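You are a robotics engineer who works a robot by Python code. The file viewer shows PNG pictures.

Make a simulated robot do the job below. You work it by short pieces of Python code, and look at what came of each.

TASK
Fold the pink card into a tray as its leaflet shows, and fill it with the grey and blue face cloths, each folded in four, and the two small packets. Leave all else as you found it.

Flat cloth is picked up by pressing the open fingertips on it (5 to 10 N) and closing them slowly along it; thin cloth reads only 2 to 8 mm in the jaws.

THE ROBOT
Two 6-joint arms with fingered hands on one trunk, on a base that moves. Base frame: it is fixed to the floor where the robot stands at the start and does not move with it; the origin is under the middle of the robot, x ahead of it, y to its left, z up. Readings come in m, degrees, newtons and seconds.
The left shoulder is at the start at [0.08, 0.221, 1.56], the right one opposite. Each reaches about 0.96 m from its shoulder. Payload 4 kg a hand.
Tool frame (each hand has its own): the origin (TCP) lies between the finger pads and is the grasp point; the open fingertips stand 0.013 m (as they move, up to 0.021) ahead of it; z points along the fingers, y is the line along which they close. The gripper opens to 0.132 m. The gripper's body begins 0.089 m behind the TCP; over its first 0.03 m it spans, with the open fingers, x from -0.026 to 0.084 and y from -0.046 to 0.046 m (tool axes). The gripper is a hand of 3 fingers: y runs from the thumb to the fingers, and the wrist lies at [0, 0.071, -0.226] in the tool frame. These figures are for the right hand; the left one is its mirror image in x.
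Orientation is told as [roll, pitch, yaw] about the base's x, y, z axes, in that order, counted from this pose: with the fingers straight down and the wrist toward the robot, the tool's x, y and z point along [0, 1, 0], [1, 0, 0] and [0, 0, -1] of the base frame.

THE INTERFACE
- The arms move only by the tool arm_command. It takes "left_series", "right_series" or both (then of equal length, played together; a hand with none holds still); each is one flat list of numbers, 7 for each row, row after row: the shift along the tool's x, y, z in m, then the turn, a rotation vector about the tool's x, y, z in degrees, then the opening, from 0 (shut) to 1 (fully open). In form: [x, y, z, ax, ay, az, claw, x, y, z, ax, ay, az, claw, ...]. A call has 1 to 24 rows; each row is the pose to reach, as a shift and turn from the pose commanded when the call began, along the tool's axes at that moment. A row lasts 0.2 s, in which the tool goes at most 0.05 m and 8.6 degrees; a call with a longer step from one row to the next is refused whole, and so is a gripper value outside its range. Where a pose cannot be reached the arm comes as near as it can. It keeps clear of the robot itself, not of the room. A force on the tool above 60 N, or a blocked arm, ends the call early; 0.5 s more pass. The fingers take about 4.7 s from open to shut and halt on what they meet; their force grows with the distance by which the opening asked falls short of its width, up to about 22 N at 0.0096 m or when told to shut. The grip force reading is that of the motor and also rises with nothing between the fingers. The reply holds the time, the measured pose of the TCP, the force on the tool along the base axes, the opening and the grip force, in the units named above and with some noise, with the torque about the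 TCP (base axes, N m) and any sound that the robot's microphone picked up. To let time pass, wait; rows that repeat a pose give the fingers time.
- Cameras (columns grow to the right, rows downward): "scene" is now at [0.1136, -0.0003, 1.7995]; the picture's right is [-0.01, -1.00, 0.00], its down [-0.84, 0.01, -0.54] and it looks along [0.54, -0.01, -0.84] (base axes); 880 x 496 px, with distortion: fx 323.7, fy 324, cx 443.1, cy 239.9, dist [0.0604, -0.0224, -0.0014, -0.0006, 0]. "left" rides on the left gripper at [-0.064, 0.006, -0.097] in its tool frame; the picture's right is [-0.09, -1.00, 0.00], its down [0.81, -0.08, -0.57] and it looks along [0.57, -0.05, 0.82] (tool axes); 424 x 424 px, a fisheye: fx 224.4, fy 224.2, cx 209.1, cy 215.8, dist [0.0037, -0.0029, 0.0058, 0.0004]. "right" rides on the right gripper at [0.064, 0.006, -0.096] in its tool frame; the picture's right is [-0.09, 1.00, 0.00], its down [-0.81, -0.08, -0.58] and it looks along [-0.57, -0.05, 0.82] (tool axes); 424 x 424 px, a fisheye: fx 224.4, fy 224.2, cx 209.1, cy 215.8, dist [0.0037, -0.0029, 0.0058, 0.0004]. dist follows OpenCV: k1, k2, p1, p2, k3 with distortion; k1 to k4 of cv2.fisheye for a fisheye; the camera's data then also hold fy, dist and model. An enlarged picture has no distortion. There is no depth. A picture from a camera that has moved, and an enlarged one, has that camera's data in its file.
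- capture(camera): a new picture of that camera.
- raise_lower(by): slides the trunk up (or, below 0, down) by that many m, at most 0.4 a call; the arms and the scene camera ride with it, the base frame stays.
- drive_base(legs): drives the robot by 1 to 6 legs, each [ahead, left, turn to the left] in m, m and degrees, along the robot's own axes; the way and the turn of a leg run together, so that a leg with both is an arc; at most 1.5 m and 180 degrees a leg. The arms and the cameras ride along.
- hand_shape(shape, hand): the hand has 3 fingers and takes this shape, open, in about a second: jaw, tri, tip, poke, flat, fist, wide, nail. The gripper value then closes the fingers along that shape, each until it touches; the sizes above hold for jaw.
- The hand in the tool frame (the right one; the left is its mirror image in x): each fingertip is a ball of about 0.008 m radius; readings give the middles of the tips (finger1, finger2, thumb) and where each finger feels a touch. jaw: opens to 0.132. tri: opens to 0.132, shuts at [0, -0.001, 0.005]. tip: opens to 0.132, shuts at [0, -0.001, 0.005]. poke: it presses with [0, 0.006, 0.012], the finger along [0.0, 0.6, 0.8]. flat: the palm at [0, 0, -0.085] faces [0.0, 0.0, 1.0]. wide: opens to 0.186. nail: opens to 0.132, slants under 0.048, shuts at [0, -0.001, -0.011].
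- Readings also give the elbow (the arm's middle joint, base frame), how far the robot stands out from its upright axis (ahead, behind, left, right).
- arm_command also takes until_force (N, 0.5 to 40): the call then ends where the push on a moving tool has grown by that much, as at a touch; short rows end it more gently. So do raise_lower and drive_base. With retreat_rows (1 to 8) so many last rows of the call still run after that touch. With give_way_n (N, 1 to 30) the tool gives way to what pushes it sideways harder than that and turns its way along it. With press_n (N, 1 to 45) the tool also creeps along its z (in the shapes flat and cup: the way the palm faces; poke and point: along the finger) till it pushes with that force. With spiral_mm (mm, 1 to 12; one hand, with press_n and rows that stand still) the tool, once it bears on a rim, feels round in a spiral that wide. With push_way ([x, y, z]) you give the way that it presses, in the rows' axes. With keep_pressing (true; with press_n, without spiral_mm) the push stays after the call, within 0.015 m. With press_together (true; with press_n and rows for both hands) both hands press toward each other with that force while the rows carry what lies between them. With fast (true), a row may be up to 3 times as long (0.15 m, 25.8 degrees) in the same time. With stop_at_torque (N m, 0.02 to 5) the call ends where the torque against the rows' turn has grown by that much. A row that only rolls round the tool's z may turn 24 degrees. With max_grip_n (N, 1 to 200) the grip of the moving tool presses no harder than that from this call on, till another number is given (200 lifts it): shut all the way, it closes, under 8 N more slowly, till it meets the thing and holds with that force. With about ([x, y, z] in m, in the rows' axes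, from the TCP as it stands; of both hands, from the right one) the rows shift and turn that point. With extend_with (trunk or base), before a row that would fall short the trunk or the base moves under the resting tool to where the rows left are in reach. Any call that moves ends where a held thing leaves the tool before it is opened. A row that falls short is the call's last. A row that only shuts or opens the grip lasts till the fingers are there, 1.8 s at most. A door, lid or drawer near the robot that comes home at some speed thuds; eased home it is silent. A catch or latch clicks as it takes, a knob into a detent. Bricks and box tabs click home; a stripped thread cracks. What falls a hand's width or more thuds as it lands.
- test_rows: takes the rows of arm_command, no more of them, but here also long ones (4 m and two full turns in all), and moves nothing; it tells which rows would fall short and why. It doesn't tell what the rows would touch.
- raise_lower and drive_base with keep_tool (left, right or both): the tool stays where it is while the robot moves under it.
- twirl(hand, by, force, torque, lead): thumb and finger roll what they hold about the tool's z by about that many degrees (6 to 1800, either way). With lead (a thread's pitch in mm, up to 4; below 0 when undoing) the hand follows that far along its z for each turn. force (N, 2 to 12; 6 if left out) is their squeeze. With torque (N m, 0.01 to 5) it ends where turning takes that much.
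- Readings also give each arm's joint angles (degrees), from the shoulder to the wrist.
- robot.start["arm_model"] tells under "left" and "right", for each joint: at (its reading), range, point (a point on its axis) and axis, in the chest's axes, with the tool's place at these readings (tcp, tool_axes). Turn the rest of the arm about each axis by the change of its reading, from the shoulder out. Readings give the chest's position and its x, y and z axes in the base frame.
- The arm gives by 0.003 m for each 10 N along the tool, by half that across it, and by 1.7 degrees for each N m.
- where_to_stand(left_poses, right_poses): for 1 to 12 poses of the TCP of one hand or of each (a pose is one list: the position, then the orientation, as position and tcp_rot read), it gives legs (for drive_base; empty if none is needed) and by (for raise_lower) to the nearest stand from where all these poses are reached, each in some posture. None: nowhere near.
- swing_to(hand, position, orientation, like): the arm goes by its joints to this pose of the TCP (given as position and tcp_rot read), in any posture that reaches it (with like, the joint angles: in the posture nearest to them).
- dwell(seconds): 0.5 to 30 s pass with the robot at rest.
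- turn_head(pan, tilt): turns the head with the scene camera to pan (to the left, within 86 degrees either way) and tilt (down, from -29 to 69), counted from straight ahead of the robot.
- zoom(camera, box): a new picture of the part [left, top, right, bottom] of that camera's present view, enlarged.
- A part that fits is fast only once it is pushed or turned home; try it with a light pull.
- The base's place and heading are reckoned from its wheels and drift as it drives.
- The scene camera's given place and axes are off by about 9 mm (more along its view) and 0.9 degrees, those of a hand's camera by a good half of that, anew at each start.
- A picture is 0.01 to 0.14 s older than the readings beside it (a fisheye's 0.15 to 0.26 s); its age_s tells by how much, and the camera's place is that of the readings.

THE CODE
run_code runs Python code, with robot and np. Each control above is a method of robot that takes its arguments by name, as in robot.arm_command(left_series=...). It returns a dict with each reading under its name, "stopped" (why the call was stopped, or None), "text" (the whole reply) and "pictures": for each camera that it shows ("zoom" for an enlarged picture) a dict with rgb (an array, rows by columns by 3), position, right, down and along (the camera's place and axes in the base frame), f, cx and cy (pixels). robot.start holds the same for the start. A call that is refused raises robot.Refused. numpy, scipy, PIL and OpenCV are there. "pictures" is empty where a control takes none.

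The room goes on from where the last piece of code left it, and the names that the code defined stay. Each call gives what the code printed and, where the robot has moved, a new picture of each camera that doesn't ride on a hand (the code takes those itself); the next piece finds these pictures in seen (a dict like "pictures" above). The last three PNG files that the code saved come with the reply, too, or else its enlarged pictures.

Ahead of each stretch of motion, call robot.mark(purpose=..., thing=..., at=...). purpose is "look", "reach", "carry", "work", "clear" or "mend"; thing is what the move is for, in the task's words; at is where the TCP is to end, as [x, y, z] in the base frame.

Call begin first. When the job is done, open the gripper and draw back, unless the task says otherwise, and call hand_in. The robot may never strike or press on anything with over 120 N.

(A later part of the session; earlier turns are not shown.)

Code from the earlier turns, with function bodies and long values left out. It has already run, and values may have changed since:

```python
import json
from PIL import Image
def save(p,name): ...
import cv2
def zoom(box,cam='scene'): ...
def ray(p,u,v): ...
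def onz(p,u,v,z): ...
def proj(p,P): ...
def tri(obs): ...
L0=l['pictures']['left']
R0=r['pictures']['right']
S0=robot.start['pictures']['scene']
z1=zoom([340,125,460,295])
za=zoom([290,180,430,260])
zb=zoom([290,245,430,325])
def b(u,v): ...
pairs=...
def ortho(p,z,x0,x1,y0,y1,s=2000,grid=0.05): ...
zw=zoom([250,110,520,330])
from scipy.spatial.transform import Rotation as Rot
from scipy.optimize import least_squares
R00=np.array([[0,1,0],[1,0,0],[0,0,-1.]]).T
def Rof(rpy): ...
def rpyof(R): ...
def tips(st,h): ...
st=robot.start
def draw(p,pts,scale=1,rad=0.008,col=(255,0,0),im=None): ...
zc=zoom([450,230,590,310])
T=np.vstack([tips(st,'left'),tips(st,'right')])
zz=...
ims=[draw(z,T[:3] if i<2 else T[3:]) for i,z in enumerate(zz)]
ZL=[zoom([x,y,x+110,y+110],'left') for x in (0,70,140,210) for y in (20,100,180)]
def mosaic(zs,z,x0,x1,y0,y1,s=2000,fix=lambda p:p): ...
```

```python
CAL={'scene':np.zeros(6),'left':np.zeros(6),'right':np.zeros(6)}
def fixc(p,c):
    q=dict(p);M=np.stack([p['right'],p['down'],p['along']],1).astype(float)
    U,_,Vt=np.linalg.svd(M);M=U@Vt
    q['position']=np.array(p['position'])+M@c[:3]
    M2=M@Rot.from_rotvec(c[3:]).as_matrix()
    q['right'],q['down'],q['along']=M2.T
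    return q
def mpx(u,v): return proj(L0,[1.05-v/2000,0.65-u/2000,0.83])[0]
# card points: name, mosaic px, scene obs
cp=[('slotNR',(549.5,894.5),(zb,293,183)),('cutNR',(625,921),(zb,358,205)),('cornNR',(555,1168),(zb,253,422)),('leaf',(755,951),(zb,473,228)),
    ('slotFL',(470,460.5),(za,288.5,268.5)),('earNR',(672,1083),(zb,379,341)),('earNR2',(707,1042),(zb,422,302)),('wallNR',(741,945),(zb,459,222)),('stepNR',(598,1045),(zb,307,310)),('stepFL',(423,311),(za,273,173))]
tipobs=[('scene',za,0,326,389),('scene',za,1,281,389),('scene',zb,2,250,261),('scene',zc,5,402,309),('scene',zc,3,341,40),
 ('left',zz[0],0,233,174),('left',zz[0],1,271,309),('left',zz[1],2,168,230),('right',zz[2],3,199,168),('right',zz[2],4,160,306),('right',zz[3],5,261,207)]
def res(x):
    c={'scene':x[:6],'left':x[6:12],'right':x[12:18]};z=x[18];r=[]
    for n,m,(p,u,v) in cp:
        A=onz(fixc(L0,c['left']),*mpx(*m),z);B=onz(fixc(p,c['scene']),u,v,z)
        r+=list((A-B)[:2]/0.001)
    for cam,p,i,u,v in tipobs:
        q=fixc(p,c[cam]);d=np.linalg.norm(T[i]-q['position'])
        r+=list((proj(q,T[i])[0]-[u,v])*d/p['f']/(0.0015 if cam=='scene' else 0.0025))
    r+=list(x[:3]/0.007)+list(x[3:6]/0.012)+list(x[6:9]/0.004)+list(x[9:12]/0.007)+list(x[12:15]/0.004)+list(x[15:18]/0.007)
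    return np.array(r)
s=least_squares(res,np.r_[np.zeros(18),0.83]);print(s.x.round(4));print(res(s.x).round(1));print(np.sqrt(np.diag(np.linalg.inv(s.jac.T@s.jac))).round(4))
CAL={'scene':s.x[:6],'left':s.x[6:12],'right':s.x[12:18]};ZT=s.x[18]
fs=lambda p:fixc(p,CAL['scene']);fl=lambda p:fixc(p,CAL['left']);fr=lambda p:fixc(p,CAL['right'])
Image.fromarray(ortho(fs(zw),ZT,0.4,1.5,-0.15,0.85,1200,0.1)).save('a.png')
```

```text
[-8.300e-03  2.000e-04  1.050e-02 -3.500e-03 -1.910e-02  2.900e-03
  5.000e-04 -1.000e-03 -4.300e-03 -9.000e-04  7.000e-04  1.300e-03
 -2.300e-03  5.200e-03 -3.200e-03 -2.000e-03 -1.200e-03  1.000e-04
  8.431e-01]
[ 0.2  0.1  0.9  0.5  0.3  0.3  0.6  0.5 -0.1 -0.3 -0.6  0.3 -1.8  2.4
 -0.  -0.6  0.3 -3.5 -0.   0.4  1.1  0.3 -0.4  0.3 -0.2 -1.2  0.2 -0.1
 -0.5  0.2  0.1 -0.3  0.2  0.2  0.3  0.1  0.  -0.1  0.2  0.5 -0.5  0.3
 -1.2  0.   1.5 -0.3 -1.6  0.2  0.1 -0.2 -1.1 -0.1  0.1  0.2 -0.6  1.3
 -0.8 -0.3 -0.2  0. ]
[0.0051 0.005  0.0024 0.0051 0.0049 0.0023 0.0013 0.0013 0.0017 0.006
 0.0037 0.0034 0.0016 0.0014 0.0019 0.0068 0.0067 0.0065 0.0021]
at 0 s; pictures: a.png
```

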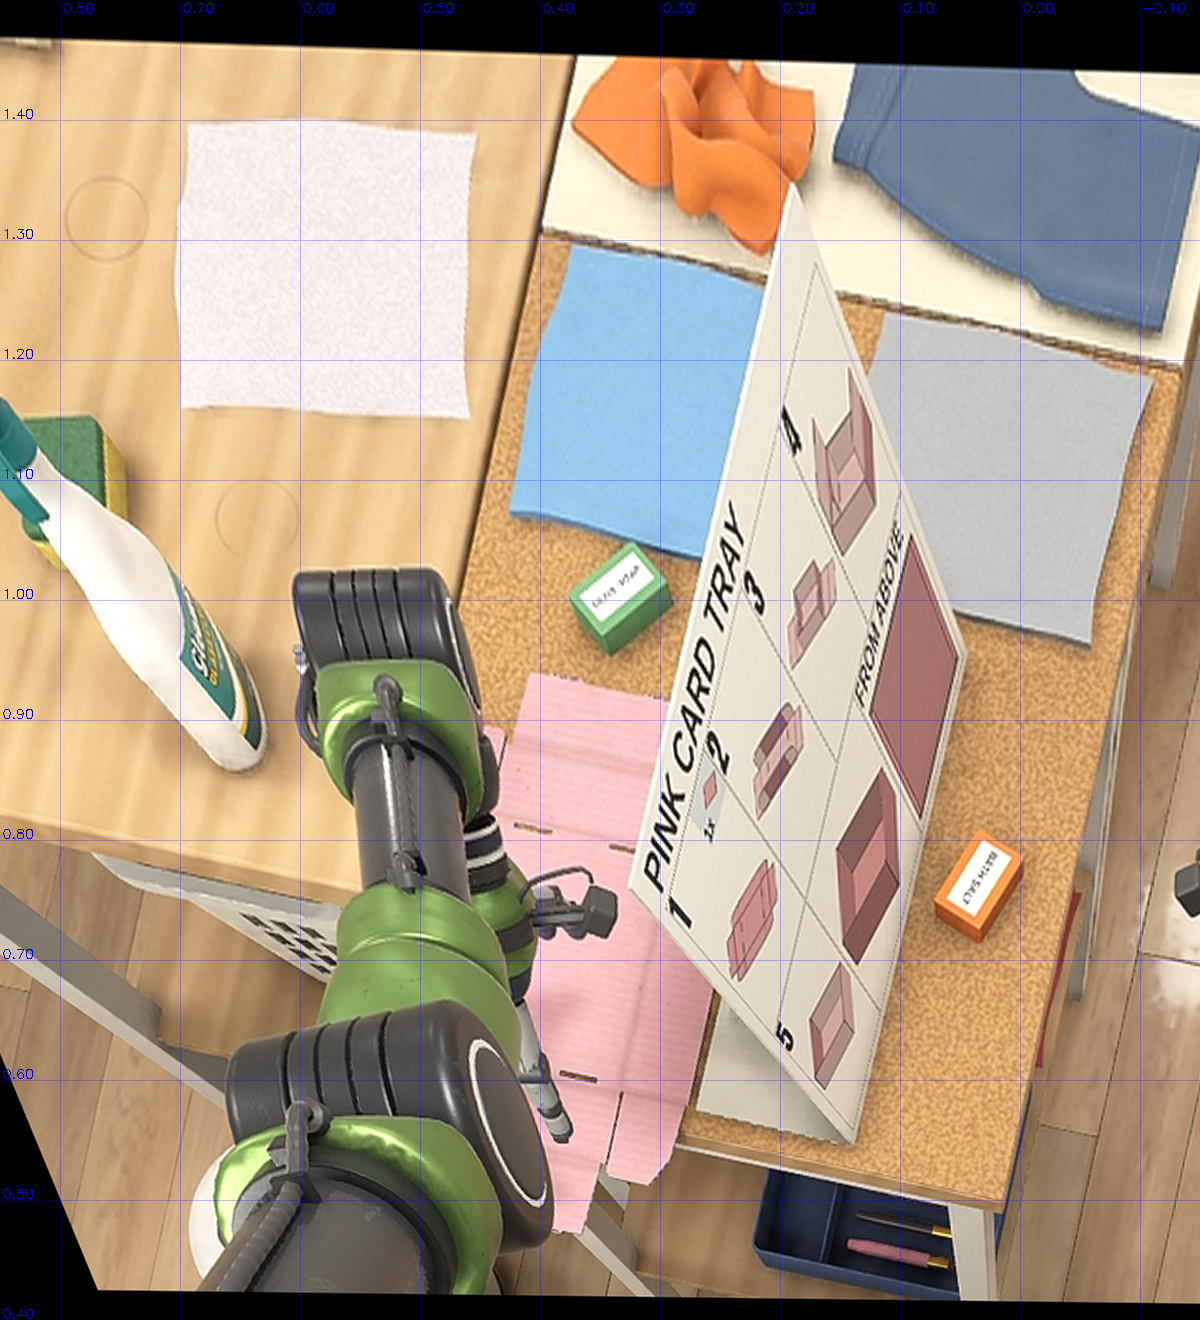

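```python
def mp(u,v): return onz(fl(L0),*mpx(u,v),ZT)
sl=[mp(549.5,894.5),mp(383,858.5),mp(636,496),mp(470,460.5)]
O=np.mean(sl,0);du=(sl[2]+sl[3]-sl[0]-sl[1]);ang=np.degrees(np.arctan2(du[1],du[0]));print(O,ang)
def Rz(a): return Rot.from_euler('z',a,degrees=True).as_matrix()
def toC(P): return (np.array(P)-O)@Rz(ang)
def frC(p): return O+Rz(ang)@np.array(p,float)
for n,m in dict(slNR=(549.5,894.5),slNL=(383,858.5),slFR=(636,496),slFL=(470,460.5),slNRa=(519,884),slNRb=(581,905),cutNR=(625,921),cutNL=(303,850),cutFR=(717,507),cutFL=(395,436),wallNR=(741,945),wallFR=(830,534),wallNL=(190,825),earNR=(672,1083),earNR2=(707,1042),earNR3=(609,1069),earNR4=(599,1057),stepNR=(598,1045),stepNL=(277,975),cornNR=(555,1168),cornNL=(264,1106),cornFR=(755,251),tabN=(492,1162),stepFR=(744,381),earFR=(826,376),earFL=(346,270),leafN=(755,951),leafF=(885,385),strut=(816,784),tabEdgeN=(729,985),tabCornNL=(174,865),tabL=(332,113),bigT=(227,611)).items():
    print(n,(toC(mp(*m))*1000).round(1))
q=fs(z1)
BN=onz(q,455,480,ZT-0.002);BF=onz(q,547,196,ZT-0.002);print('leaf bottom',toC(BN),toC(BF))
e=(BF-BN)/np.linalg.norm(BF-BN)
for B,c in((BN,(312,317)),(BF,(453,0))):
    d=ray(q,*c);t=(B-q['position'])@e/(d@e);print('top',toC(q['position']+t*d))
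def op(u,v): return toC([1.5-v/1200,0.85-u/1200,ZT]).round(3)
for n,m in dict(tNR=(1003,1203),tFR=(1183,370),tFL=(540,236),blue=(510,516),blue2=(572,245),grey=(1090,647),grey2=(1153,380),grey3=(885,312),soap=(620,600),salt=(980,888),spray=(235,735),bigN=(0,822),bigN2=(355,895)).items(): print(n,op(*m))
print(json.dumps(robot.start['arm_model'])[:50])
```

```text
[0.70523447 0.38637302 0.84312799] -12.381942046500729
slNR [-96.8 -40.6   0. ]
slNL [-97.   40.6   0. ]
slFR [ 97.1 -40.4   0. ]
slFL [96.8 40.4  0. ]
slNRa [-95.1 -25.3   0. ]
slNRb [-98.5 -56.3   0. ]
cutNR [-101.5  -78.4    0. ]
cutNL [-101.2   78.7    0. ]
cutFR [100.2 -79.1   0. ]
cutFL [100.5  77.7   0. ]
wallNR [-100.8 -134.8    0. ]
wallFR [  99.1 -134.4    0. ]
wallNL [-101.1  133.9    0. ]
earNR [-172.1 -116.8    0. ]
earNR2 [-149.4 -128.9    0. ]
earNR3 [-172.  -86.    0.]
earNR4 [-167.4  -80.1    0. ]
stepNR [-162.   -78.4    0. ]
stepNL [-162.1   78.2    0. ]
cornNR [-223.7  -70.9    0. ]
cornNL [-224.5   71.     0. ]
cornFR [222.7 -70.8   0. ]
tabN [-227.3  -41.     0. ]
stepFR [161.4 -78.9   0. ]
earFR [ 172.  -116.5    0. ]
earFL [172.6 117.3   0. ]
leafN [-102.2 -141.9    0. ]
leafF [ 173.8 -144.8    0. ]
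strut [ -18.3 -153.3    0. ]
tabEdgeN [-120.7 -133.3    0. ]
tabCornNL [-121.4  137.3    0. ]
tabL [243.9 139.6   0. ]
bigT [  2.2 138.2   0. ]
leaf bottom [-0.10189704 -0.27339082 -0.002     ] [ 0.31086605 -0.28307286 -0.002     ]
top [-0.09975081 -0.18189306  0.28420405]
top [ 0.31304747 -0.19007477  0.28919047]
tNR [-0.123 -0.408  0.   ]
tFR [ 0.587 -0.406  0.   ]
tFL [0.581 0.142 0.   ]
blue [0.348 0.116 0.   ]
blue2 [0.58  0.114 0.   ]
grey [ 0.345 -0.38   0.   ]
grey2 [ 0.574 -0.383  0.   ]
grey3 [ 0.581 -0.153  0.   ]
soap [0.299 0.011 0.   ]
salt [ 0.129 -0.333  0.   ]
spray [0.121 0.301 0.   ]
bigN [0.008 0.476 0.   ]
bigN2 [0.012 0.174 0.   ]
{"left": {"at": [11.93, 38.5, 0.0, 38.23, -8.48, -
at 0 s; pictures: none, as the robot has not moved
```

```python
Image.fromarray(np.hstack([ortho(fs(S0),0.0,-0.3,2.5,-1.3,1.7,300,0.25),ortho(fs(S0),0.84,-0.3,2.5,-1.3,1.7,300,0.25)])).save('a.png')
z=zoom([170,230,400,420]);save(z,'b.png')
z=zoom([380,180,720,496]);save(z,'c.png')
```

```text
at 0 s; pictures: a.png, b.png, c.png
```

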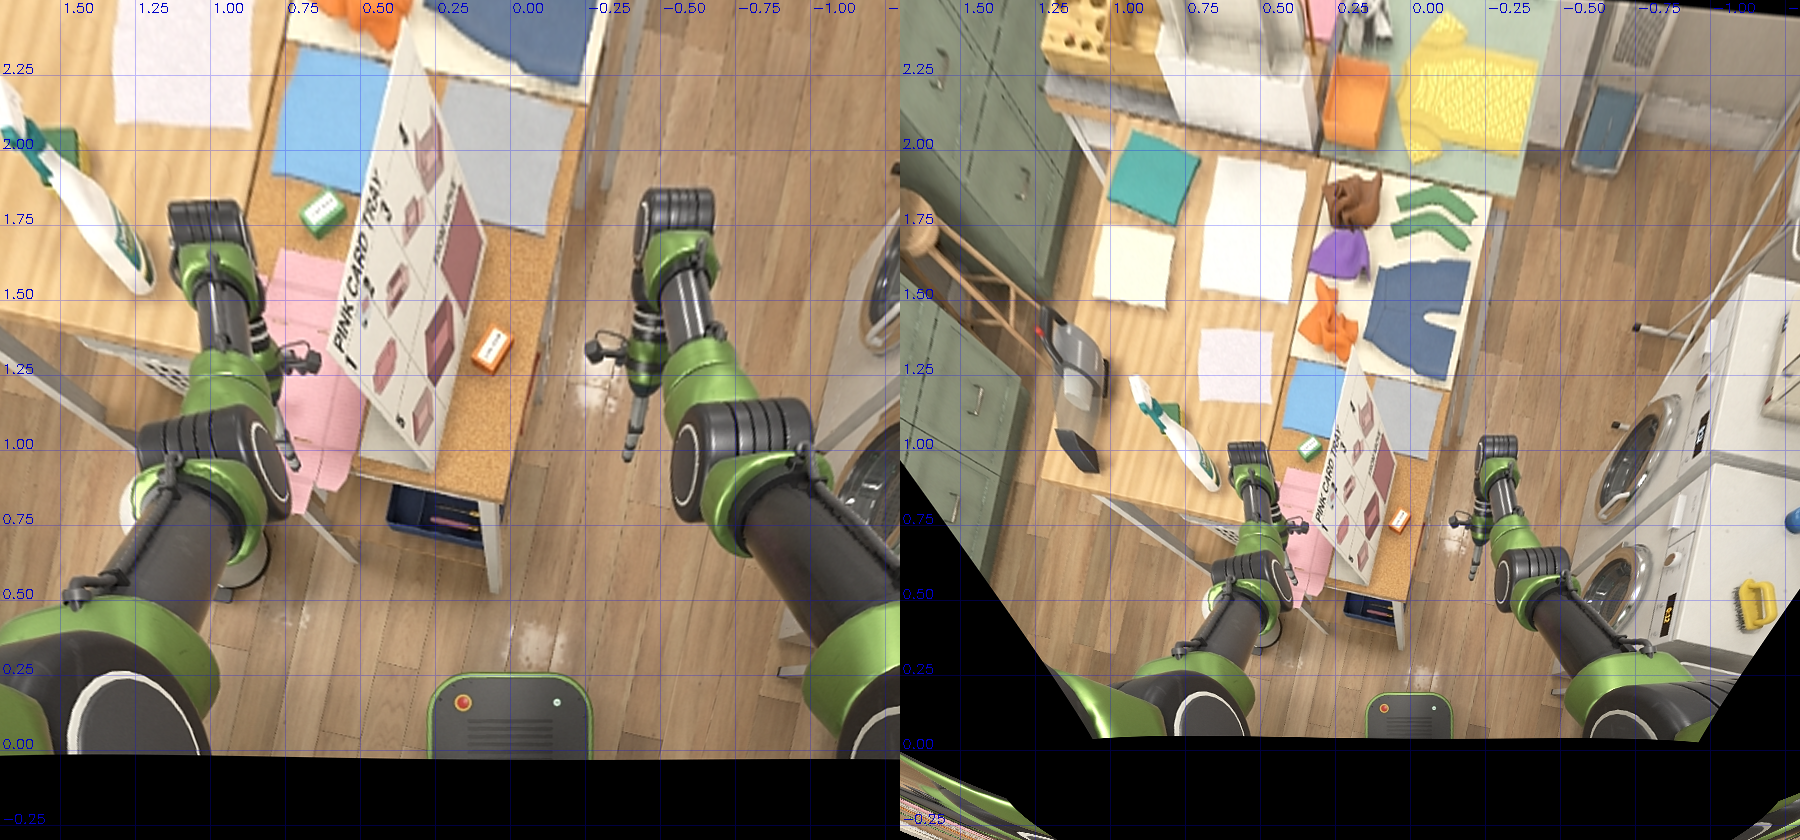

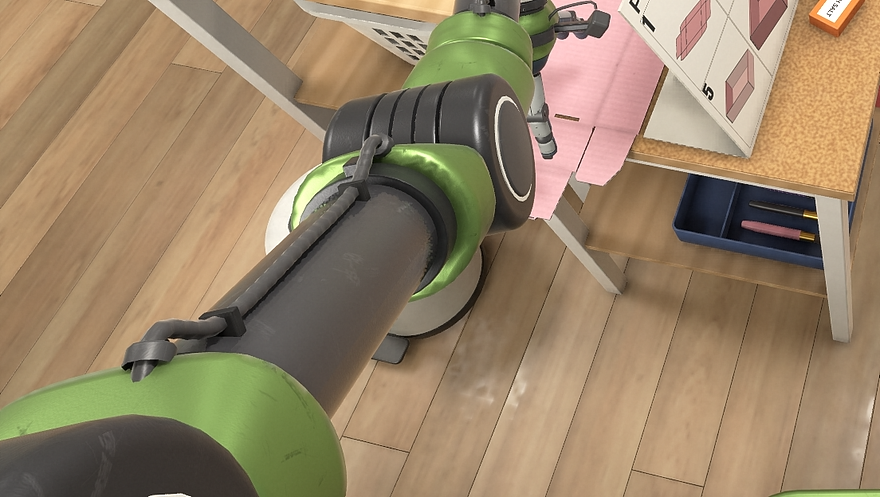

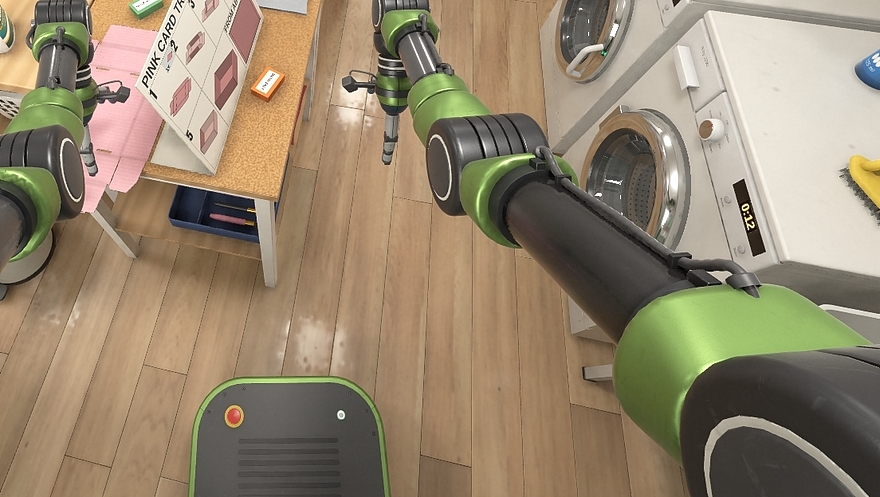

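```python
AM=robot.start['arm_model']
JI=[0,1,3,4,5,6]
def _rot(a,t):
    x,y,z=a;K=np.array([[0,-z,y],[z,0,-x],[-y,x,0]]);return np.eye(3)+np.sin(t)*K+(1-np.cos(t))*K@K
_M={}
for h in('left','right'):
    m=AM[h];ax=np.array(m['axis'])[JI];ax=ax/np.linalg.norm(ax,axis=1)[:,None]
    Rt=np.array(m['tool_axes']).T;U,_,Vt=np.linalg.svd(Rt)
    _M[h]=dict(at=np.array(m['at'])[JI],pt=np.array(m['point'])[JI],ax=ax,tcp=np.array(m['tcp']),R=U@Vt,rg=np.array(m['range'])[JI])
def fk(h,q):
    m=_M[h];R=np.eye(3);t=np.zeros(3);pts=[]
    for i in range(6):
        pts.append(R@m['pt'][i]+t)
        Ri=_rot(m['ax'][i],np.radians(q[i]-m['at'][i]));t=t+R@(m['pt'][i]-Ri@m['pt'][i]);R=R@Ri
    return R@m['tcp']+t,R@m['R'],pts
def ik(h,P,R,chest,q0=None):
    cp,cR=chest;m=_M[h];P=cR.T@(np.array(P)-cp);R=cR.T@R
    lo,hi=m['rg'].T;lo=lo.copy();lo[4]=-115.9
    def f(q):
        p,r,_=fk(h,q);return np.r_[(p-P)*1000,Rot.from_matrix(r@R.T).as_rotvec()*200]
    q0=np.clip(m['at'] if q0 is None else q0,lo+.01,hi-.01)
    s=least_squares(f,q0,bounds=(lo,hi),xtol=1e-5,ftol=1e-6);return s.x,float(np.linalg.norm(s.fun))
def chestof(st): return np.array(st['chest position']),np.array(st['chest axes']).T
def qof(st,h): return np.array(st[h+'_joint angles'])[JI]
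def vchest(u,v,hd,z=1.56):
    p=frC([u,v,0]);p[2]=z;return p,Rz(ang+hd)
def Rc(r,p,y): return Rz(ang)@Rof([r,p,y])
for d in(0.55,0.65,0.75):
  for zc_ in (1.56,1.45):
    ch=vchest(-d,0,0,zc_);print('d',d,zc_)
    for h,P,o in [('left',(0,0.03,0.015),(0,-20,-45)),('left',(0,0.03,0.015),(0,0,0)),('right',(-0.14,-0.11,0),(0,-60,0)),('right',(-0.14,-0.11,0),(0,-90,0)),('right',(-0.14,-0.11,0),(0,-60,70)),('right',(-0.1,0,0.05),(0,0,0)),('right',(-0.1,0,0.05),(0,0,90)),('right',(-0.1,0,0.05),(0,0,-90)),('right',(0.15,0,0.05),(0,0,0))]:
        q,e=ik(h,frC(P),Rc(*o),ch);print('  ',h,P,o,q.round(0),round(e,1))
print(Rof([0,-60,0]))
```

```text
d 0.55 1.56
   left (0, 0.03, 0.015) (0, -20, -45) [-21.  24.  48.  -8. -91. -22.] 0.0
   left (0, 0.03, 0.015) (0, 0, 0) [-19.  44.  12.  12. -91.  16.] 19.5
   right (-0.14, -0.11, 0) (0, -60, 0) [-33. -19.  85. -14. -49.  40.] 0.0
   right (-0.14, -0.11, 0) (0, -90, 0) [-46. -14.  58. -84. -34. 116.] 0.0
   right (-0.14, -0.11, 0) (0, -60, 70) [  8.  -9.  76.  22. -65. -87.] 0.0
   right (-0.1, 0, 0.05) (0, 0, 0) [ -26.   21.   57.   18. -114.   29.] 0.0
   right (-0.1, 0, 0.05) (0, 0, 90) [ -38.   17.   64.  -32. -105.  -54.] 0.0
   right (-0.1, 0, 0.05) (0, 0, -90) [-22.   4.  80.  39. -72. 104.] 0.0
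   right (0.15, 0, 0.05) (0, 0, 0) [-18.  51.  12.  11. -83.  14.] 90.7
d 0.55 1.45
   left (0, 0.03, 0.015) (0, -20, -45) [ -21.   19.   75.   -8. -112.  -26.] 0.0
   left (0, 0.03, 0.015) (0, 0, 0) [ -19.   40.   37.   14. -116.   21.] 15.0
   right (-0.14, -0.11, 0) (0, -60, 0) [-33. -26. 109. -11. -67.  36.] 0.0
   right (-0.14, -0.11, 0) (0, -90, 0) [-46. -27.  91. -58. -40.  84.] 0.0
   right (-0.14, -0.11, 0) (0, -60, 70) [  8. -14. 100.  20. -82. -80.] 0.0
   right (-0.1, 0, 0.05) (0, 0, 0) [ -26.   56.    2.   17. -112.   25.] 78.0
   right (-0.1, 0, 0.05) (0, 0, 90) [ -37.   12.   87.  -36. -116.  -66.] 21.0
   right (-0.1, 0, 0.05) (0, 0, -90) [-22.   4.  99.  37. -86. 115.] 0.0
   right (0.15, 0, 0.05) (0, 0, 0) [-18.  59.  12.  12. -98.  16.] 53.5
d 0.65 1.56
   left (0, 0.03, 0.015) (0, -20, -45) [-18.  45.  12.  -9. -71. -22.] 27.4
   left (0, 0.03, 0.015) (0, 0, 0) [-17.  47.  12.  11. -84.  13.] 71.8
   right (-0.14, -0.11, 0) (0, -60, 0) [-22.  -7.  74. -10. -49.  27.] 0.0
   right (-0.14, -0.11, 0) (0, -90, 0) [-28.  -2.  47. -95. -21. 114.] 0.0
   right (-0.14, -0.11, 0) (0, -60, 70) [  6.   7.  58.  22. -62. -86.] 0.0
   right (-0.1, 0, 0.05) (0, 0, 0) [-22.  47.  12.  14. -95.  19.] 10.5
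   right (-0.1, 0, 0.05) (0, 0, 90) [-32.  37.  31. -33. -91. -52.] 0.0
   right (-0.1, 0, 0.05) (0, 0, -90) [-18.  21.  57.  41. -70.  96.] 0.0
   right (0.15, 0, 0.05) (0, 0, 0) [-16.  53.  12.  10. -75.  12.] 150.2
d 0.65 1.45
   left (0, 0.03, 0.015) (0, -20, -45) [ -18.   38.   43.   -9. -100.  -27.] 0.0
   left (0, 0.03, 0.015) (0, 0, 0) [-17.  55.  12.  11. -99.  15.] 30.3
   right (-0.14, -0.11, 0) (0, -60, 0) [-22. -12.  99.  -8. -68.  24.] 0.0
   right (-0.14, -0.11, 0) (0, -90, 0) [-28. -16.  83. -47. -30.  62.] 0.0
   right (-0.14, -0.11, 0) (0, -60, 70) [  6.   1.  86.  20. -82. -78.] 0.0
   right (-0.1, 0, 0.05) (0, 0, 0) [ -22.   48.   26.   16. -116.   24.] 26.4
   right (-0.1, 0, 0.05) (0, 0, 90) [ -32.   29.   64.  -36. -112.  -66.] 0.0
   right (-0.1, 0, 0.05) (0, 0, -90) [-18.  18.  80.  38. -85. 109.] 0.0
   right (0.15, 0, 0.05) (0, 0, 0) [-16.  60.  12.  10. -88.  14.] 113.1
d 0.75 1.56
   left (0, 0.03, 0.015) (0, -20, -45) [-15.  47.  12. -11. -63. -23.] 87.6
   left (0, 0.03, 0.015) (0, 0, 0) [-15.  49.  12.   9. -76.  11.] 129.0
   right (-0.14, -0.11, 0) (0, -60, 0) [-17.   9.  56.  -8. -46.  21.] 0.0
   right (-0.14, -0.11, 0) (0, -90, 0) [ -20.   21.   12. -133.  -20.  148.] 3.4
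   right (-0.14, -0.11, 0) (0, -60, 70) [  4.  36.  12.  27. -45. -93.] 4.0
   right (-0.1, 0, 0.05) (0, 0, 0) [-19.  50.  12.  12. -87.  16.] 62.8
   right (-0.1, 0, 0.05) (0, 0, 90) [-26.  48.  12. -36. -75. -49.] 42.7
   right (-0.1, 0, 0.05) (0, 0, -90) [-15.  47.  12.  48. -55.  78.] 14.9
   right (0.15, 0, 0.05) (0, 0, 0) [-14.  54.  12.   9. -68.  10.] 214.7
d 0.75 1.45
   left (0, 0.03, 0.015) (0, -20, -45) [-15.  55.  12. -10. -78. -26.] 41.3
   left (0, 0.03, 0.015) (0, 0, 0) [-14.  57.  12.   9. -90.  13.] 88.1
   right (-0.14, -0.11, 0) (0, -60, 0) [-17.   2.  84.  -6. -67.  18.] 0.0
   right (-0.14, -0.11, 0) (0, -90, 0) [-20.  -2.  71. -38. -25.  48.] 0.0
   right (-0.14, -0.11, 0) (0, -60, 70) [  5.  17.  64.  20. -77. -78.] 0.0
   right (-0.1, 0, 0.05) (0, 0, 0) [ -19.   58.   12.   13. -103.   18.] 25.2
   right (-0.1, 0, 0.05) (0, 0, 90) [-27.  57.  12. -35. -89. -56.] 3.1
   right (-0.1, 0, 0.05) (0, 0, -90) [-15.  37.  50.  39. -78. 100.] 0.0
   right (0.15, 0, 0.05) (0, 0, 0) [-14.  61.  12.   9. -78.  12.] 176.9
[[ 0.         0.5        0.8660254]
 [ 1.         0.         0.       ]
 [ 0.         0.8660254 -0.5      ]]
at 0 s; pictures: none, as the robot has not moved
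```

```python
def tooly(p,st,h,u,v,xp):
    R=Rof(st[h+'_tcp_rot']);o=R.T@(p['position']-np.array(st[h+'_position']));d=R.T@ray(p,u,v)
    return (o+d*(xp-o[0])/d[0]).round(4)
for u,v,xp in[(193,575,-0.0225),(150,705,-0.0235),(1048,810,-0.0125),(990,690,-0.011),(250,1050,-0.023),(930,1090,-0.012)]:
    print(tooly(fl(L0),st,'left',*b(u,v),xp))
Image.fromarray(ortho(fl(L0),0.0,-0.8,1.0,-0.5,1.8,400,0.25)).save('a.png')
z=zoom([470,160,600,300]);save(z,'b.png')
```

```text
[-0.0225  0.067  -0.024 ]
[-0.0235  0.0552 -0.0535]
[-0.0125 -0.0542 -0.0502]
[-0.011  -0.0581 -0.0222]
[-0.023   0.0287 -0.0865]
[-0.012  -0.0252 -0.084 ]
at 0 s; pictures: a.png, b.png
```

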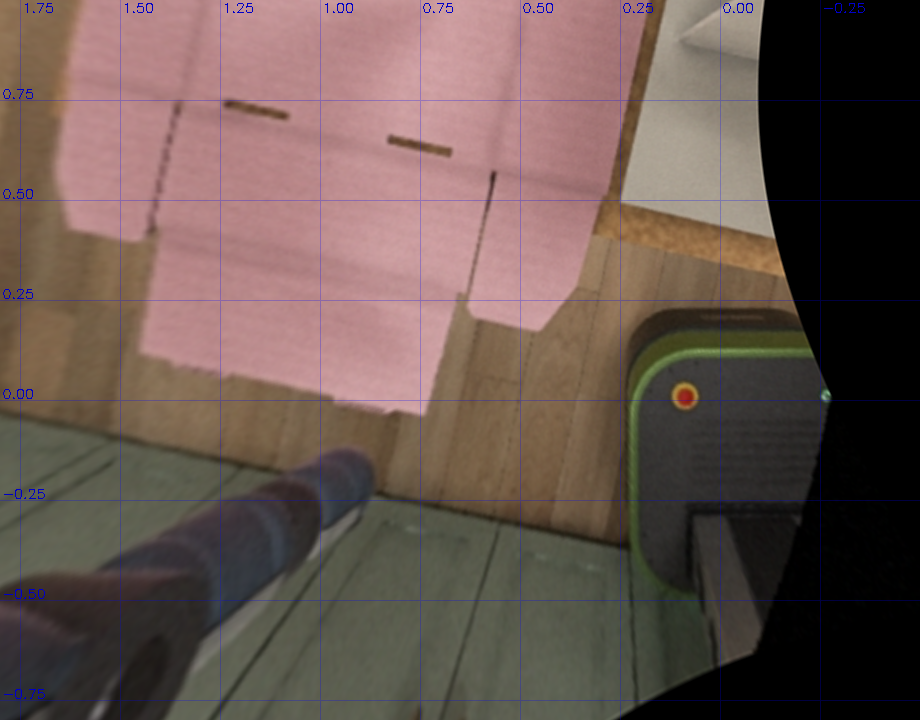

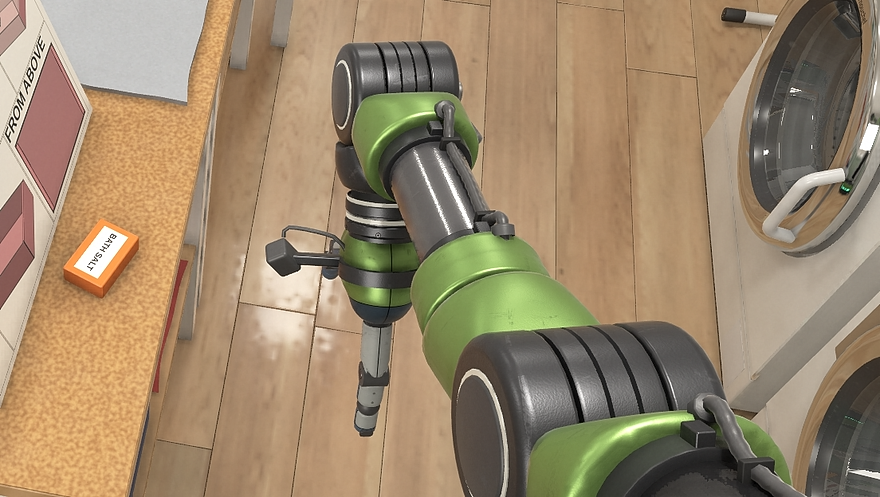

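```python
from scipy.interpolate import PchipInterpolator
from scipy.spatial.transform import Slerp
def Rx(a): return Rot.from_euler('x',a,degrees=True).as_matrix()
def Ry(a): return Rot.from_euler('y',a,degrees=True).as_matrix()
def oriL(yaw,fwd=0,side=0,turn=0): return Rz(turn)@Ry(-fwd)@Rx(side)@Rz(yaw)@R00
def ori(*a,**k): return Rz(ang)@oriL(*a,**k)
ST=dict(robot.start)
CMD={h:(np.array(ST[h+'_position']),Rof(ST[h+'_tcp_rot']),0.132) for h in('left','right')}
def meas(h,st=None):
    st=st or ST;return np.array(st[h+'_position']),Rof(st[h+'_tcp_rot'])
def sync(h,w=None):
    CMD[h]=(*meas(h),CMD[h][2] if w is None else w)
WMAX={'left':0.132,'right':0.132}
def brief(r):
    out='t=%.1f stopped=%s'%(r['time_s'],r['stopped'])
    for h in('left','right'):
        out+='\n %s C%s w=%.4f F%s g=%s q=%s'%(h,(toC(r[h+'_position'])*1000).round(1),r[h+'_gripper_width'],(np.array(r[h+'_wrist_force'])@Rz(ang)).round(1),r[h+'_grip_force'],qof(r,h).round(0))
    known=set(robot.start.keys())
    for ln in r['text'].split('\n'):
        k=ln.split(':')[0]
        if k not in known and ln.strip(): out+='\n  | '+ln
    print(out)
def upd(r,show=True):
    ST.update({k:v for k,v in r.items() if k!='pictures'})
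    if show: brief(r)
    return r
def path(start,keys,ease=True):
    # keys: (P,R,w,nrows); returns dense poses, one per row
    ts=np.r_[0,np.cumsum([k[3] for k in keys])]
    Ps=np.array([start[0]]+[k[0] for k in keys]);ws=np.array([start[2]]+[k[2] for k in keys])
    Rs=Rot.from_matrix([start[1]]+[k[1] for k in keys])
    t=np.arange(1,ts[-1]+1,dtype=float)
    if ease and ts[-1]>=4:
        sp=np.ones(int(ts[-1]));sp[0]=sp[-1]=0.55
        t=np.cumsum(sp);t=t/t[-1]*ts[-1];t[-1]=ts[-1]
    P=PchipInterpolator(ts,Ps)(t) if len(keys)>1 else np.array([np.interp(t,ts,Ps[:,i]) for i in range(3)]).T
    R=Slerp(ts,Rs)(t).as_matrix();w=np.interp(t,ts,ws)
    return list(zip(P,R,w))
def rowsof(h,poses,c=None):
    P0,R0_,_=c or CMD[h];out=[]
    for P,R,w in poses:
        out+=list(R0_.T@(P-P0))+list(Rot.from_matrix(R0_.T@R).as_rotvec(degrees=True))+[float(np.clip(w/WMAX[h],0,1))]
    return [float(x) for x in out]
def steps(h,poses):
    a=[CMD[h]]+list(poses)
    return max(np.linalg.norm(x[0]-y[0]) for x,y in zip(a,a[1:])),max(np.degrees(Rot.from_matrix(x[1].T@y[1]).magnitude()) for x,y in zip(a,a[1:]))
def play(left=None,right=None,show=True,**kw):
    D={h:p for h,p in(('left',left),('right',right)) if p is not None}
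    n=max(len(p) for p in D.values())
    for h in D:
        D[h]=list(D[h])+[D[h][-1]]*(n-len(D[h]));s=steps(h,D[h]);assert s[0]<=0.05 and s[1]<=8.6,(h,s)
    nc=int(np.ceil(n/24));cut=np.linspace(0,n,nc+1).round().astype(int)
    for i,j in zip(cut,cut[1:]):
        r=robot.arm_command(**{h+'_series':rowsof(h,D[h][i:j]) for h in D},**kw);upd(r,show)
        for h in D: CMD[h]=D[h][j-1]
        if r['stopped']:
            for h in D: sync(h)
            break
    return r
def test(left=None,right=None):
    D={h:p for h,p in(('left',left),('right',right)) if p is not None}
    n=max(len(p) for p in D.values())
    for h in D: D[h]=list(D[h])+[D[h][-1]]*(n-len(D[h]));print(h,np.round(steps(h,D[h]),3))
    idx=np.unique(np.linspace(0,n-1,min(n,24)).round().astype(int))
    print(robot.test_rows(**{h+'_series':rowsof(h,[D[h][i] for i in idx]) for h in D})['text'])
def tipoff(which,w):
    y=w/2+0.008
    return {'thumb':np.array([0,-y-0.001,0.004]),'fingers':np.array([0,y,0.005]),'f+':np.array([0.012,y,0.005]),'f-':np.array([-0.012,y,0.005])}[which]
def bytip(Pc,R,which,w): return frC(Pc)-R@tipoff(which,w)
ch=vchest(-0.61,0.02,0,1.56)
def chk(h,P,R,ch=None,n=''):
    ch=ch or chestof(ST)
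    q,e=ik(h,P,R,ch,qof(ST,h));pts=fk(h,q)[2]
    print(n,h,'q',q.round(0),'err',round(e,1),'wrist',(toC(ch[0]+ch[1]@pts[4])*1000).round(),'elbow',(toC(ch[0]+ch[1]@pts[2])*1000).round())
R=ori(-90,30);chk('right',frC([-0.01,-0.015,0.015]),R,ch,'hold');chk('right',frC([-0.07,-0.015,0.015]),R,ch,'hold2')
R=ori(90,10,-30,20)
for P in([-0.14,0.1,-0.035],[-0.14,0.069,0.037]): chk('left',bytip(P,R,'thumb',0.132),R,ch,'liftL')
R=ori(-90,10,30,-20)
for P in([-0.14,-0.1,-0.035],[-0.14,-0.069,0.037]): chk('right',bytip(P,R,'thumb',0.132),R,ch,'liftR');print(toC(bytip(P,R,'thumb',0.132)+R@tipoff('f+',0.132)))
R=Rz(ang)@oriL(0,0,-25,45);chk('left',frC([-0.02,0,0.015]),R,ch,'holdL')
R=ori(-90,40);chk('right',frC([-0.21,0,0.03]),R,ch,'ears')
R=ori(0,65,0,30);chk('right',bytip([-0.255,-0.03,-0.015],R,'fingers',0.132),R,ch,'flap')
R=ori(0,30);chk('right',bytip([-0.17,0,0.095],R,'fingers',0.132),R,ch,'flap2')
R=ori(0,10);chk('right',frC([-0.16,0,0.03]),R,ch,'pinch')
```

```text
hold right q [-16.  12.  58.  49. -43.  66.] err 0.0 wrist [-123.  -86.  210.] elbow [-421. -170.  359.]
hold2 right q [-18.   2.  71.  46. -43.  71.] err 0.0 wrist [-183.  -86.  210.] elbow [-484. -185.  344.]
liftL left q [ 15.   6.  42.  81. -71.  40.] err 0.0 wrist [-243.  319.   89.] elbow [-461.  260.  348.]
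liftL left q [  9.  -6.  70.  77. -69.  59.] err 0.0 wrist [-243.  288.  161.] elbow [-533.  241.  340.]
liftR right q [ 22.   8.  38.  76. -75.  38.] err 0.0 wrist [-243. -319.   89.] elbow [-449. -236.  352.]
[-0.16055959 -0.22930397 -0.10713727]
liftR right q [ 17.  -4.  69.  75. -76.  57.] err 0.0 wrist [-243. -288.  161.] elbow [-524. -204.  340.]
[-0.16055959 -0.19830397 -0.03513727]
holdL left q [-14.  33.  27.  49. -73.  29.] err 0.0 wrist [-37. 117. 219.] elbow [-307.  184.  423.]
ears right q [-36. -19.  90.  37. -22.  82.] err 0.0 wrist [-355.  -71.  203.] elbow [-606. -254.  351.]
flap right q [-35. -20.  64.  -6. -19.   9.] err 0.0 wrist [-437. -135.   79.] elbow [-611. -254.  352.]
flap2 right q [-39.  -9.  97.   6. -96.  40.] err 0.0 wrist [-288.    0.  293.] elbow [-552. -216.  341.]
pinch right q [ -26.   13.   67.   14. -107.   27.] err 0.0 wrist [-130.    0.  264.] elbow [-425. -147.  361.]
at 0 s; pictures: none, as the robot has not moved
```

```python
pl=path(CMD['left'],[(np.array([0.40,0.19,0.96]),oriL(90,10,-30,20),0.132,16)])
pr=path(CMD['right'],[(np.array([0.40,-0.09,0.96]),oriL(-90,30),0.07,16)])
test(pl,pr)
# leg for the arc
def leg_to(x,y,hd):
    x0,y0,h0=ST['robot x, y, heading'];th=np.radians(hd-h0);d=(Rz(-h0)@np.array([x-x0,y-y0,0]))[:2]
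    if abs(th)<1e-4: return [float(d[0]),float(d[1]),0.]
    V=np.array([[np.sin(th),-(1-np.cos(th))],[1-np.cos(th),np.sin(th)]])/th
    a=np.linalg.solve(V,d);return [float(a[0]),float(a[1]),float(hd-h0)]
g=frC([-0.61,0.02,0]);print(g,leg_to(g[0],g[1],ang))
```

```text
left [0.016 7.314]
right [0.015 6.216]
left hand would fall short: row 1, 2, 3, 4, 5, 6, 7, 8, 9, 10, 11, 12, 13, 14, 15, 16 (row 1: joint 5 at its end (1 is at the shoulder); short by 0.007 m and 3.0 degrees; another posture of the arm reaches the last pose; with extend_with the robot looks for a place from which the rows are in reach)
right hand would fall short: row 1, 2, 3, 4, 5, 6, 7, 8, 9, 10, 11, 12, 13, 14, 15, 16 (row 1: joint 5 at its end (1 is at the shoulder); short by 0.008 m and 3.0 degrees; another posture of the arm reaches the last pose; with extend_with the robot looks for a place from which the rows are in reach)
left fingertips at the last pose, as now bent (base frame): [[0.395, 0.254, 0.923], [0.373, 0.246, 0.919], [0.415, 0.125, 0.995]]
right fingertips at the last pose, as now bent (base frame): [[0.411, -0.164, 0.963], [0.39, -0.164, 0.951], [0.4, -0.015, 0.957]]
[0.11371168 0.53670859 0.84312799] [0.05833439134542297, 0.5472522026099546, -12.481942046500729]
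at 0 s; pictures: scene
```

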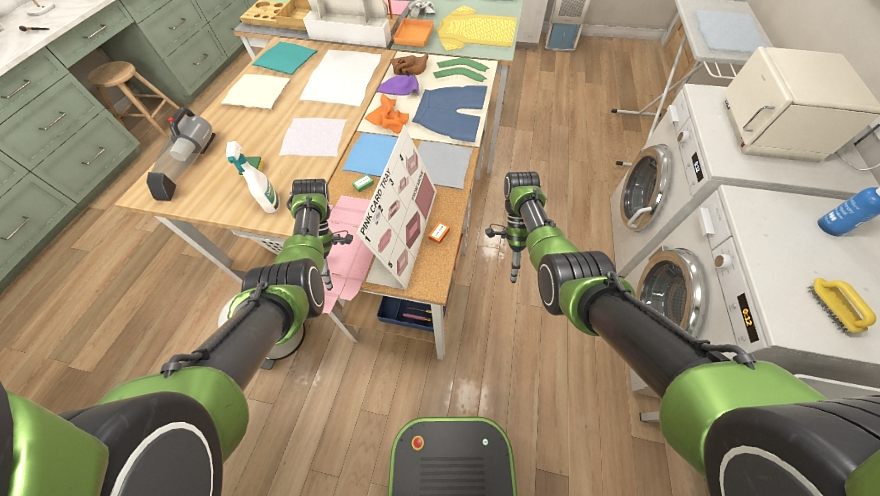

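```python
def jpath(h,P,R,w,n,start=None,q0=None,qg=None,ch=None):
    ch=ch or chestof(ST);P0,R0_,w0=start or CMD[h]
    qa,_=ik(h,P0,R0_,ch,qof(ST,h) if q0 is None else q0);qb,e=ik(h,P,R,ch,qa if qg is None else qg)
    if e>1: print('jpath err',e)
    def F(q):
        p,r,_=fk(h,q);return ch[0]+ch[1]@p,ch[1]@r
    pa,ra=F(qa);pb,rb=F(qb);da=Rot.from_matrix(R0_@ra.T).as_rotvec();db=Rot.from_matrix(R@rb.T).as_rotvec()
    sp=np.ones(n);sp[0]=sp[-1]=0.55;t=np.cumsum(sp)/sp.sum();out=[]
    for s_ in t:
        p,r=F(qa+(qb-qa)*s_)
        out.append((p+(P0-pa)*(1-s_)+(P-pb)*s_,Rot.from_rotvec(da*(1-s_)+db*s_).as_matrix()@r,w0+(w-w0)*s_))
    return out
def qtrace(h,poses,ch=None,every=1):
    ch=ch or chestof(ST);q=qof(ST,h)
    for i,(P,R,w) in enumerate(poses):
        q,e=ik(h,P,R,ch,q)
        if i%every==0 or e>1 or i==len(poses)-1:
            pts=fk(h,q)[2];print(i,(toC(P)*1000).round(),q.round(0),round(e,1),'wr',(toC(ch[0]+ch[1]@pts[4])*1000).round())
pl=jpath('left',np.array([0.40,0.19,0.96]),oriL(90,10,-30,20),0.132,16)
pr=jpath('right',np.array([0.40,-0.09,0.96]),oriL(-90,30),0.07,16)
qtrace('left',pl,every=2);qtrace('right',pr,every=2);test(pl,pr)
```

```text
0 [-108.  -71.   94.] [  12.   38.   37.   -5. -113.   -9.] 0.0 wr [-47. -51. 321.]
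2 [-121.  -84.   65.] [  15.   31.   46.    5. -110.    2.] 0.0 wr [-87. -48. 296.]
4 [-138. -101.   46.] [  17.   23.   55.   15. -107.   13.] 0.0 wr [-131.  -49.  277.]
6 [-158. -122.   37.] [  19.   16.   63.   26. -104.   24.] 0.0 wr [-177.  -55.  263.]
8 [-181. -147.   37.] [  21.    8.   72.   36. -102.   36.] 0.0 wr [-224.  -65.  255.]
10 [-205. -177.   48.] [ 23.   0.  81.  46. -99.  47.] 0.0 wr [-271.  -80.  253.]
12 [-228. -210.   70.] [ 25.  -7.  90.  57. -96.  58.] 0.0 wr [-317.  -98.  259.]
14 [-250. -247.  105.] [ 27. -15.  98.  67. -93.  69.] 0.0 wr [-361. -119.  270.]
15 [-256. -257.  117.] [ 28. -17. 101.  70. -92.  73.] 0.0 wr [-373. -125.  275.]
0 [  19. -572.   93.] [  -4.   39.   36.    4. -112.    7.] 0.0 wr [  79. -560.  321.]
2 [   9. -556.   59.] [  -6.   30.   46.    9. -104.   17.] 0.0 wr [  36. -557.  294.]
4 [  -8. -544.   39.] [ -8.  21.  57.  13. -96.  28.] 0.0 wr [ -12. -557.  275.]
6 [ -34. -535.   30.] [ -9.  12.  68.  18. -89.  38.] 0.0 wr [ -64. -562.  263.]
8 [ -66. -530.   33.] [-11.   4.  78.  23. -81.  48.] 0.0 wr [-117. -572.  260.]
10 [-103. -528.   47.] [-12.  -5.  89.  28. -73.  59.] 0.0 wr [-172. -584.  266.]
12 [-143. -529.   71.] [-14. -14. 100.  32. -65.  69.] 0.0 wr [-225. -600.  281.]
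14 [-185. -530.  106.] [-16. -23. 110.  37. -58.  79.] 0.0 wr [-277. -619.  304.]
15 [-196. -531.  117.] [-16. -25. 113.  38. -55.  82.] 0.0 wr [-291. -624.  312.]
left [0.029 7.888]
right [0.028 7.234]
every row is in reach
left fingertips at the last pose, as now bent (base frame): [[0.395, 0.254, 0.923], [0.373, 0.246, 0.919], [0.415, 0.125, 0.995]]
right fingertips at the last pose, as now bent (base frame): [[0.411, -0.164, 0.963], [0.39, -0.164, 0.951], [0.4, -0.015, 0.957]]
at 0 s; pictures: scene
```

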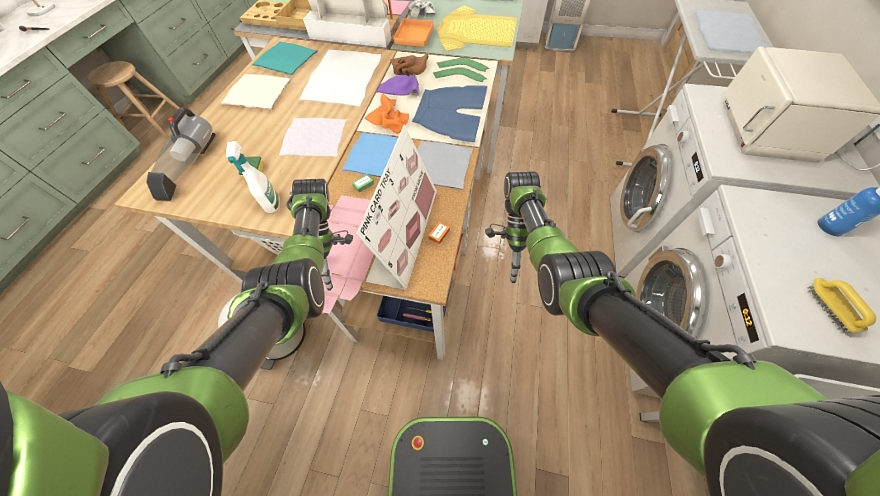

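```python
def finger_pts(w):
    # base, middle joint, distal joint, tip (|y|, z) for a finger
    y=w/2+0.008;a=(y-0.008)/0.066
    return np.array([[0.027,-0.087],[0.038+a*0.017,-0.046-a*0.007],[0.024+a*0.042,-0.019-a*0.004],[y,0.005]])
def hand_spheres(h,w):
    S=[];sg=1 if h=='right' else -1;fp=finger_pts(w)
    for x,s_ in((0.012,1),(-0.012,1),(0,-1)):
        for i in range(3):
            for t in (0.25,0.5,0.75,1.0):
                p=fp[i]+(fp[i+1]-fp[i])*t;S.append([x,s_*p[0],p[1],0.011 if i<2 else 0.0095-0.0015*t])
    for y in(-0.018,0,0.018):
        for z in(-0.108,-0.125): S.append([0,y,z,0.029])
    S+=[[sg*0.068,0.006,-0.106,0.02],[sg*0.045,0.006,-0.115,0.012],[0,0.015,-0.155,0.036],[0,0.04,-0.19,0.04],[0,0.071,-0.226,0.058]]
    return np.array(S)
def body(h,P,R,w,ch=None,q=None):
    S=hand_spheres(h,w);W=np.c_[P+S[:,:3]@R.T,S[:,3]]
    ch=ch or chestof(ST);q,e=ik(h,P,R,ch,qof(ST,h) if q is None else q);pts=[ch[0]+ch[1]@x for x in fk(h,q)[2]]
    fa=[list(pts[4]+(pts[2]-pts[4])*t)+[0.045+0.02*t] for t in np.linspace(0.1,1,10)]
    return np.vstack([W,fa]),q,e
_a=np.linspace(0,1,43)[:,None,None];_b=np.linspace(0,1,31)[None,:,None]
LEAF=((1-_a)*((1-_b)*np.array([-0.102,-0.273,0])+_b*np.array([-0.100,-0.180,0.287]))+_a*((1-_b)*np.array([0.311,-0.282,0])+_b*np.array([0.313,-0.188,0.289]))).reshape(-1,3)
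LEAF=np.vstack([LEAF]+[np.linspace([u,-0.153,0],[u,-0.215,0.2],20) for u in(-0.018,0.23)])
def dbox(C,lo,hi): return np.linalg.norm(np.maximum(np.maximum(np.array(lo)-C,C-np.array(hi)),0),axis=1)
def clear(left=None,right=None,ch=None,every=1):
    D={'left':left or [CMD['left']],'right':right or [CMD['right']]};n=max(len(p) for p in D.values());q={h:None for h in D}
    out=[]
    for i in sorted(set(list(range(0,n,every))+[n-1])):
        B={};row=[i]
        for h in D:
            P,R,w=D[h][min(i,len(D[h])-1)];B[h],q[h],e=body(h,P,R,w,ch,q[h]);C=toC(B[h][:,:3]);rad=B[h][:,3]
            dl=(np.linalg.norm(C[:,None]-LEAF[None],axis=2).min(1)-rad).min()
            dt=np.minimum(dbox(C,[-0.121,-0.407,-0.9],[0.585,0.139,-0.003]),dbox(C,[0.005,0.139,-0.9],[1.2,0.9,-0.003]))-rad
            ds=(dbox(C,[0.07,0.25,0],[0.17,0.35,0.27])-rad).min()
            row+=[dl*1000,dt.min()*1000,ds*1000,e,q[h][4]]
        row.append((np.linalg.norm(B['left'][:,None,:3]-B['right'][None,:,:3],axis=2)-B['left'][:,None,3]-B['right'][None,:,3]).min()*1000)
        out.append(row)
    print('i | L leaf table spray ikerr q5 | R leaf table spray ikerr q5 | hands');print(np.array(out).round().astype(int))
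def straight(h,poses,start=None,lift=0):
    P0=(start or CMD[h])[0];n=len(poses);sp=np.ones(n);sp[0]=sp[-1]=0.55;t=np.cumsum(sp)/sp.sum()
    return [(P0+(poses[-1][0]-P0)*s_+np.array([0,0,lift*np.sin(np.pi*s_)]),R,w) for s_,(P,R,w) in zip(t,poses)]
np.set_printoptions(linewidth=200,suppress=True)
pl=straight('left',jpath('left',np.array([0.40,0.23,0.945]),oriL(90,10,-30,20),0.132,16),lift=-0.015)
pr=straight('right',jpath('right',np.array([0.40,-0.07,0.945]),oriL(-90,30),0.07,16),lift=-0.02)
clear(pl,pr);test(pl,pr)
```

```text
i | L leaf table spray ikerr q5 | R leaf table spray ikerr q5 | hands
[[   0   46   93  272    1 -116  264  168  740    1 -116  341]
 [   1   41   92  281    9 -116  258  169  737    2 -116  329]
 [   2   37   91  292   13 -116  253  170  735    0 -114  318]
 [   3   34   89  304   13 -116  249  158  734    0 -112  309]
 [   4   34   86  317   10 -116  246  146  733    0 -108  302]
 [   5   36   84  331    5 -116  243  135  733    0 -103  297]
 [   6   40   84  347    0 -115  242  125  734    0  -99  294]
 [   7   46   86  363    0 -113  242  117  736    0  -94  285]
 [   8   54   89  380    0 -111  238  112  740    0  -88  271]
 [   9   64   97  397    0 -109  232  109  744    0  -83  250]
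 [  10   76  106  415    0 -106  229  108  749    0  -77  231]
 [  11   89  118  434    0 -104  227  111  756    0  -72  214]
 [  12  103  131  453    0 -102  226  116  764    0  -66  199]
 [  13  119  145  473    0 -100  228  123  762    0  -60  187]
 [  14  128  158  482    0  -98  230  132  762    0  -54  177]
 [  15  132  166  487    0  -98  232  138  762    0  -51  173]]
left [0.015 7.675]
right [0.016 7.367]
left hand would fall short: row 1, 2, 3, 4, 5, 6, 7, 8, 9, 10, 11, 12, 13, 14, 15, 16 (row 1: joint 5 at its end (1 is at the shoulder); short by 0.007 m and 3.0 degrees; another posture of the arm reaches the last pose; with extend_with the robot looks for a place from which the rows are in reach)
right hand would fall short: row 1, 2, 3, 4, 5, 6, 7 (row 1: joint 5 at its end (1 is at the shoulder); short by 0.008 m and 3.0 degrees; another posture of the arm reaches the last pose; with extend_with the robot looks for a place from which the rows are in reach)
left fingertips at the last pose, as now bent (base frame): [[0.395, 0.294, 0.908], [0.373, 0.286, 0.904], [0.415, 0.165, 0.98]]
right fingertips at the last pose, as now bent (base frame): [[0.411, -0.144, 0.948], [0.39, -0.144, 0.936], [0.4, 0.005, 0.942]]
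at 0 s; pictures: scene
```

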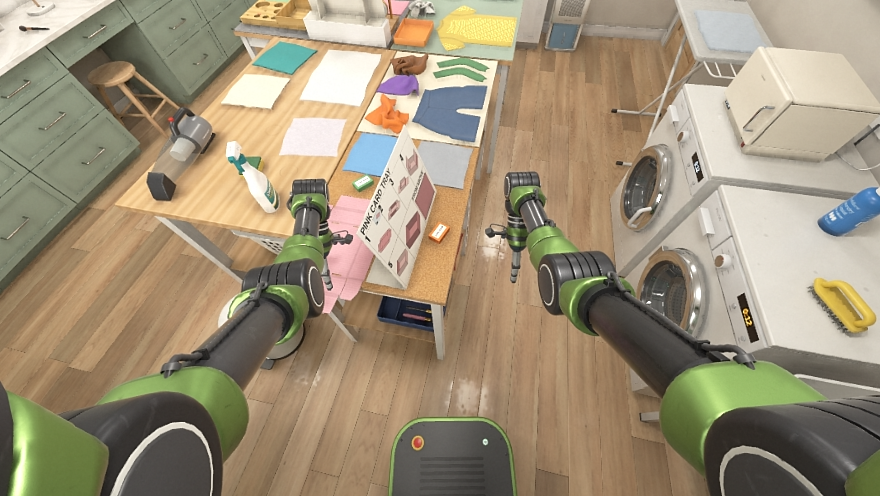

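```python
pl=path(CMD['left'],[(np.array([0.565,0.335,0.935]),oriL(8,16,-3,0),0.132,3),(np.array([0.48,0.29,0.925]),oriL(50,22,-15,8),0.132,7),(np.array([0.40,0.23,0.945]),oriL(90,10,-30,20),0.132,8)])
pr=path(CMD['right'],[(np.array([0.575,-0.175,0.935]),oriL(-8,16),0.12,3),(np.array([0.48,-0.13,0.93]),oriL(-48,25),0.095,7),(np.array([0.40,-0.07,0.945]),oriL(-90,30),0.07,8)])
clear(pl,pr,every=2)
print(steps('left',pl),steps('right',pr))
t=robot.test_rows(left_series=rowsof('left',pl),right_series=rowsof('right',pr))['text'];print(t)
if t.startswith('every row') and max(steps('left',pl)[1],steps('right',pr)[1])<8.6:
    robot.mark(purpose='reach',thing='pink card',at=[0.49,0.38,0.945])
    r=play(pl,pr)
    print(r['text'])
```

```text
i | L leaf table spray ikerr q5 | R leaf table spray ikerr q5 | hands
[[   0   48   95  274    0 -115  268  169  744    0 -116  349]
 [   2   47   92  305    0 -113  269  178  751    0 -112  344]
 [   4   51   94  317    0 -114  270  165  754    0 -109  342]
 [   6   59   85  341    0 -113  270  147  757    0 -104  336]
 [   8   74   85  377    0 -111  257  132  761    0  -97  322]
 [  10   88   93  407    0 -108  246  124  767    0  -88  277]
 [  12  102  108  431    0 -107  239  123  773    0  -78  238]
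 [  14  119  131  461    0 -104  235  127  771    0  -67  206]
 [  16  131  158  483    0  -99  233  135  764    0  -55  179]
 [  17  132  166  487    0  -98  232  138  762    0  -51  173]]
(np.float64(0.015985832735780147), np.float64(7.501452722748673)) (np.float64(0.017403383687676497), np.float64(6.303967385999732))
left hand would fall short: row 1, 2 (row 1: joint 5 at its end (1 is at the shoulder); short by 0.003 m and 2.0 degrees; another posture of the arm reaches the last pose; with extend_with the robot looks for a place from which the rows are in reach)
right hand would fall short: row 1, 2, 3 (row 1: joint 5 at its end (1 is at the shoulder); short by 0.004 m and 3.0 degrees; another posture of the arm reaches the last pose; with extend_with the robot looks for a place from which the rows are in reach)
left fingertips at the last pose, as now bent (base frame): [[0.395, 0.294, 0.908], [0.373, 0.286, 0.904], [0.415, 0.165, 0.98]]
right fingertips at the last pose, as now bent (base frame): [[0.411, -0.144, 0.948], [0.39, -0.144, 0.936], [0.4, 0.005, 0.942]]
at 0 s; pictures: scene
```

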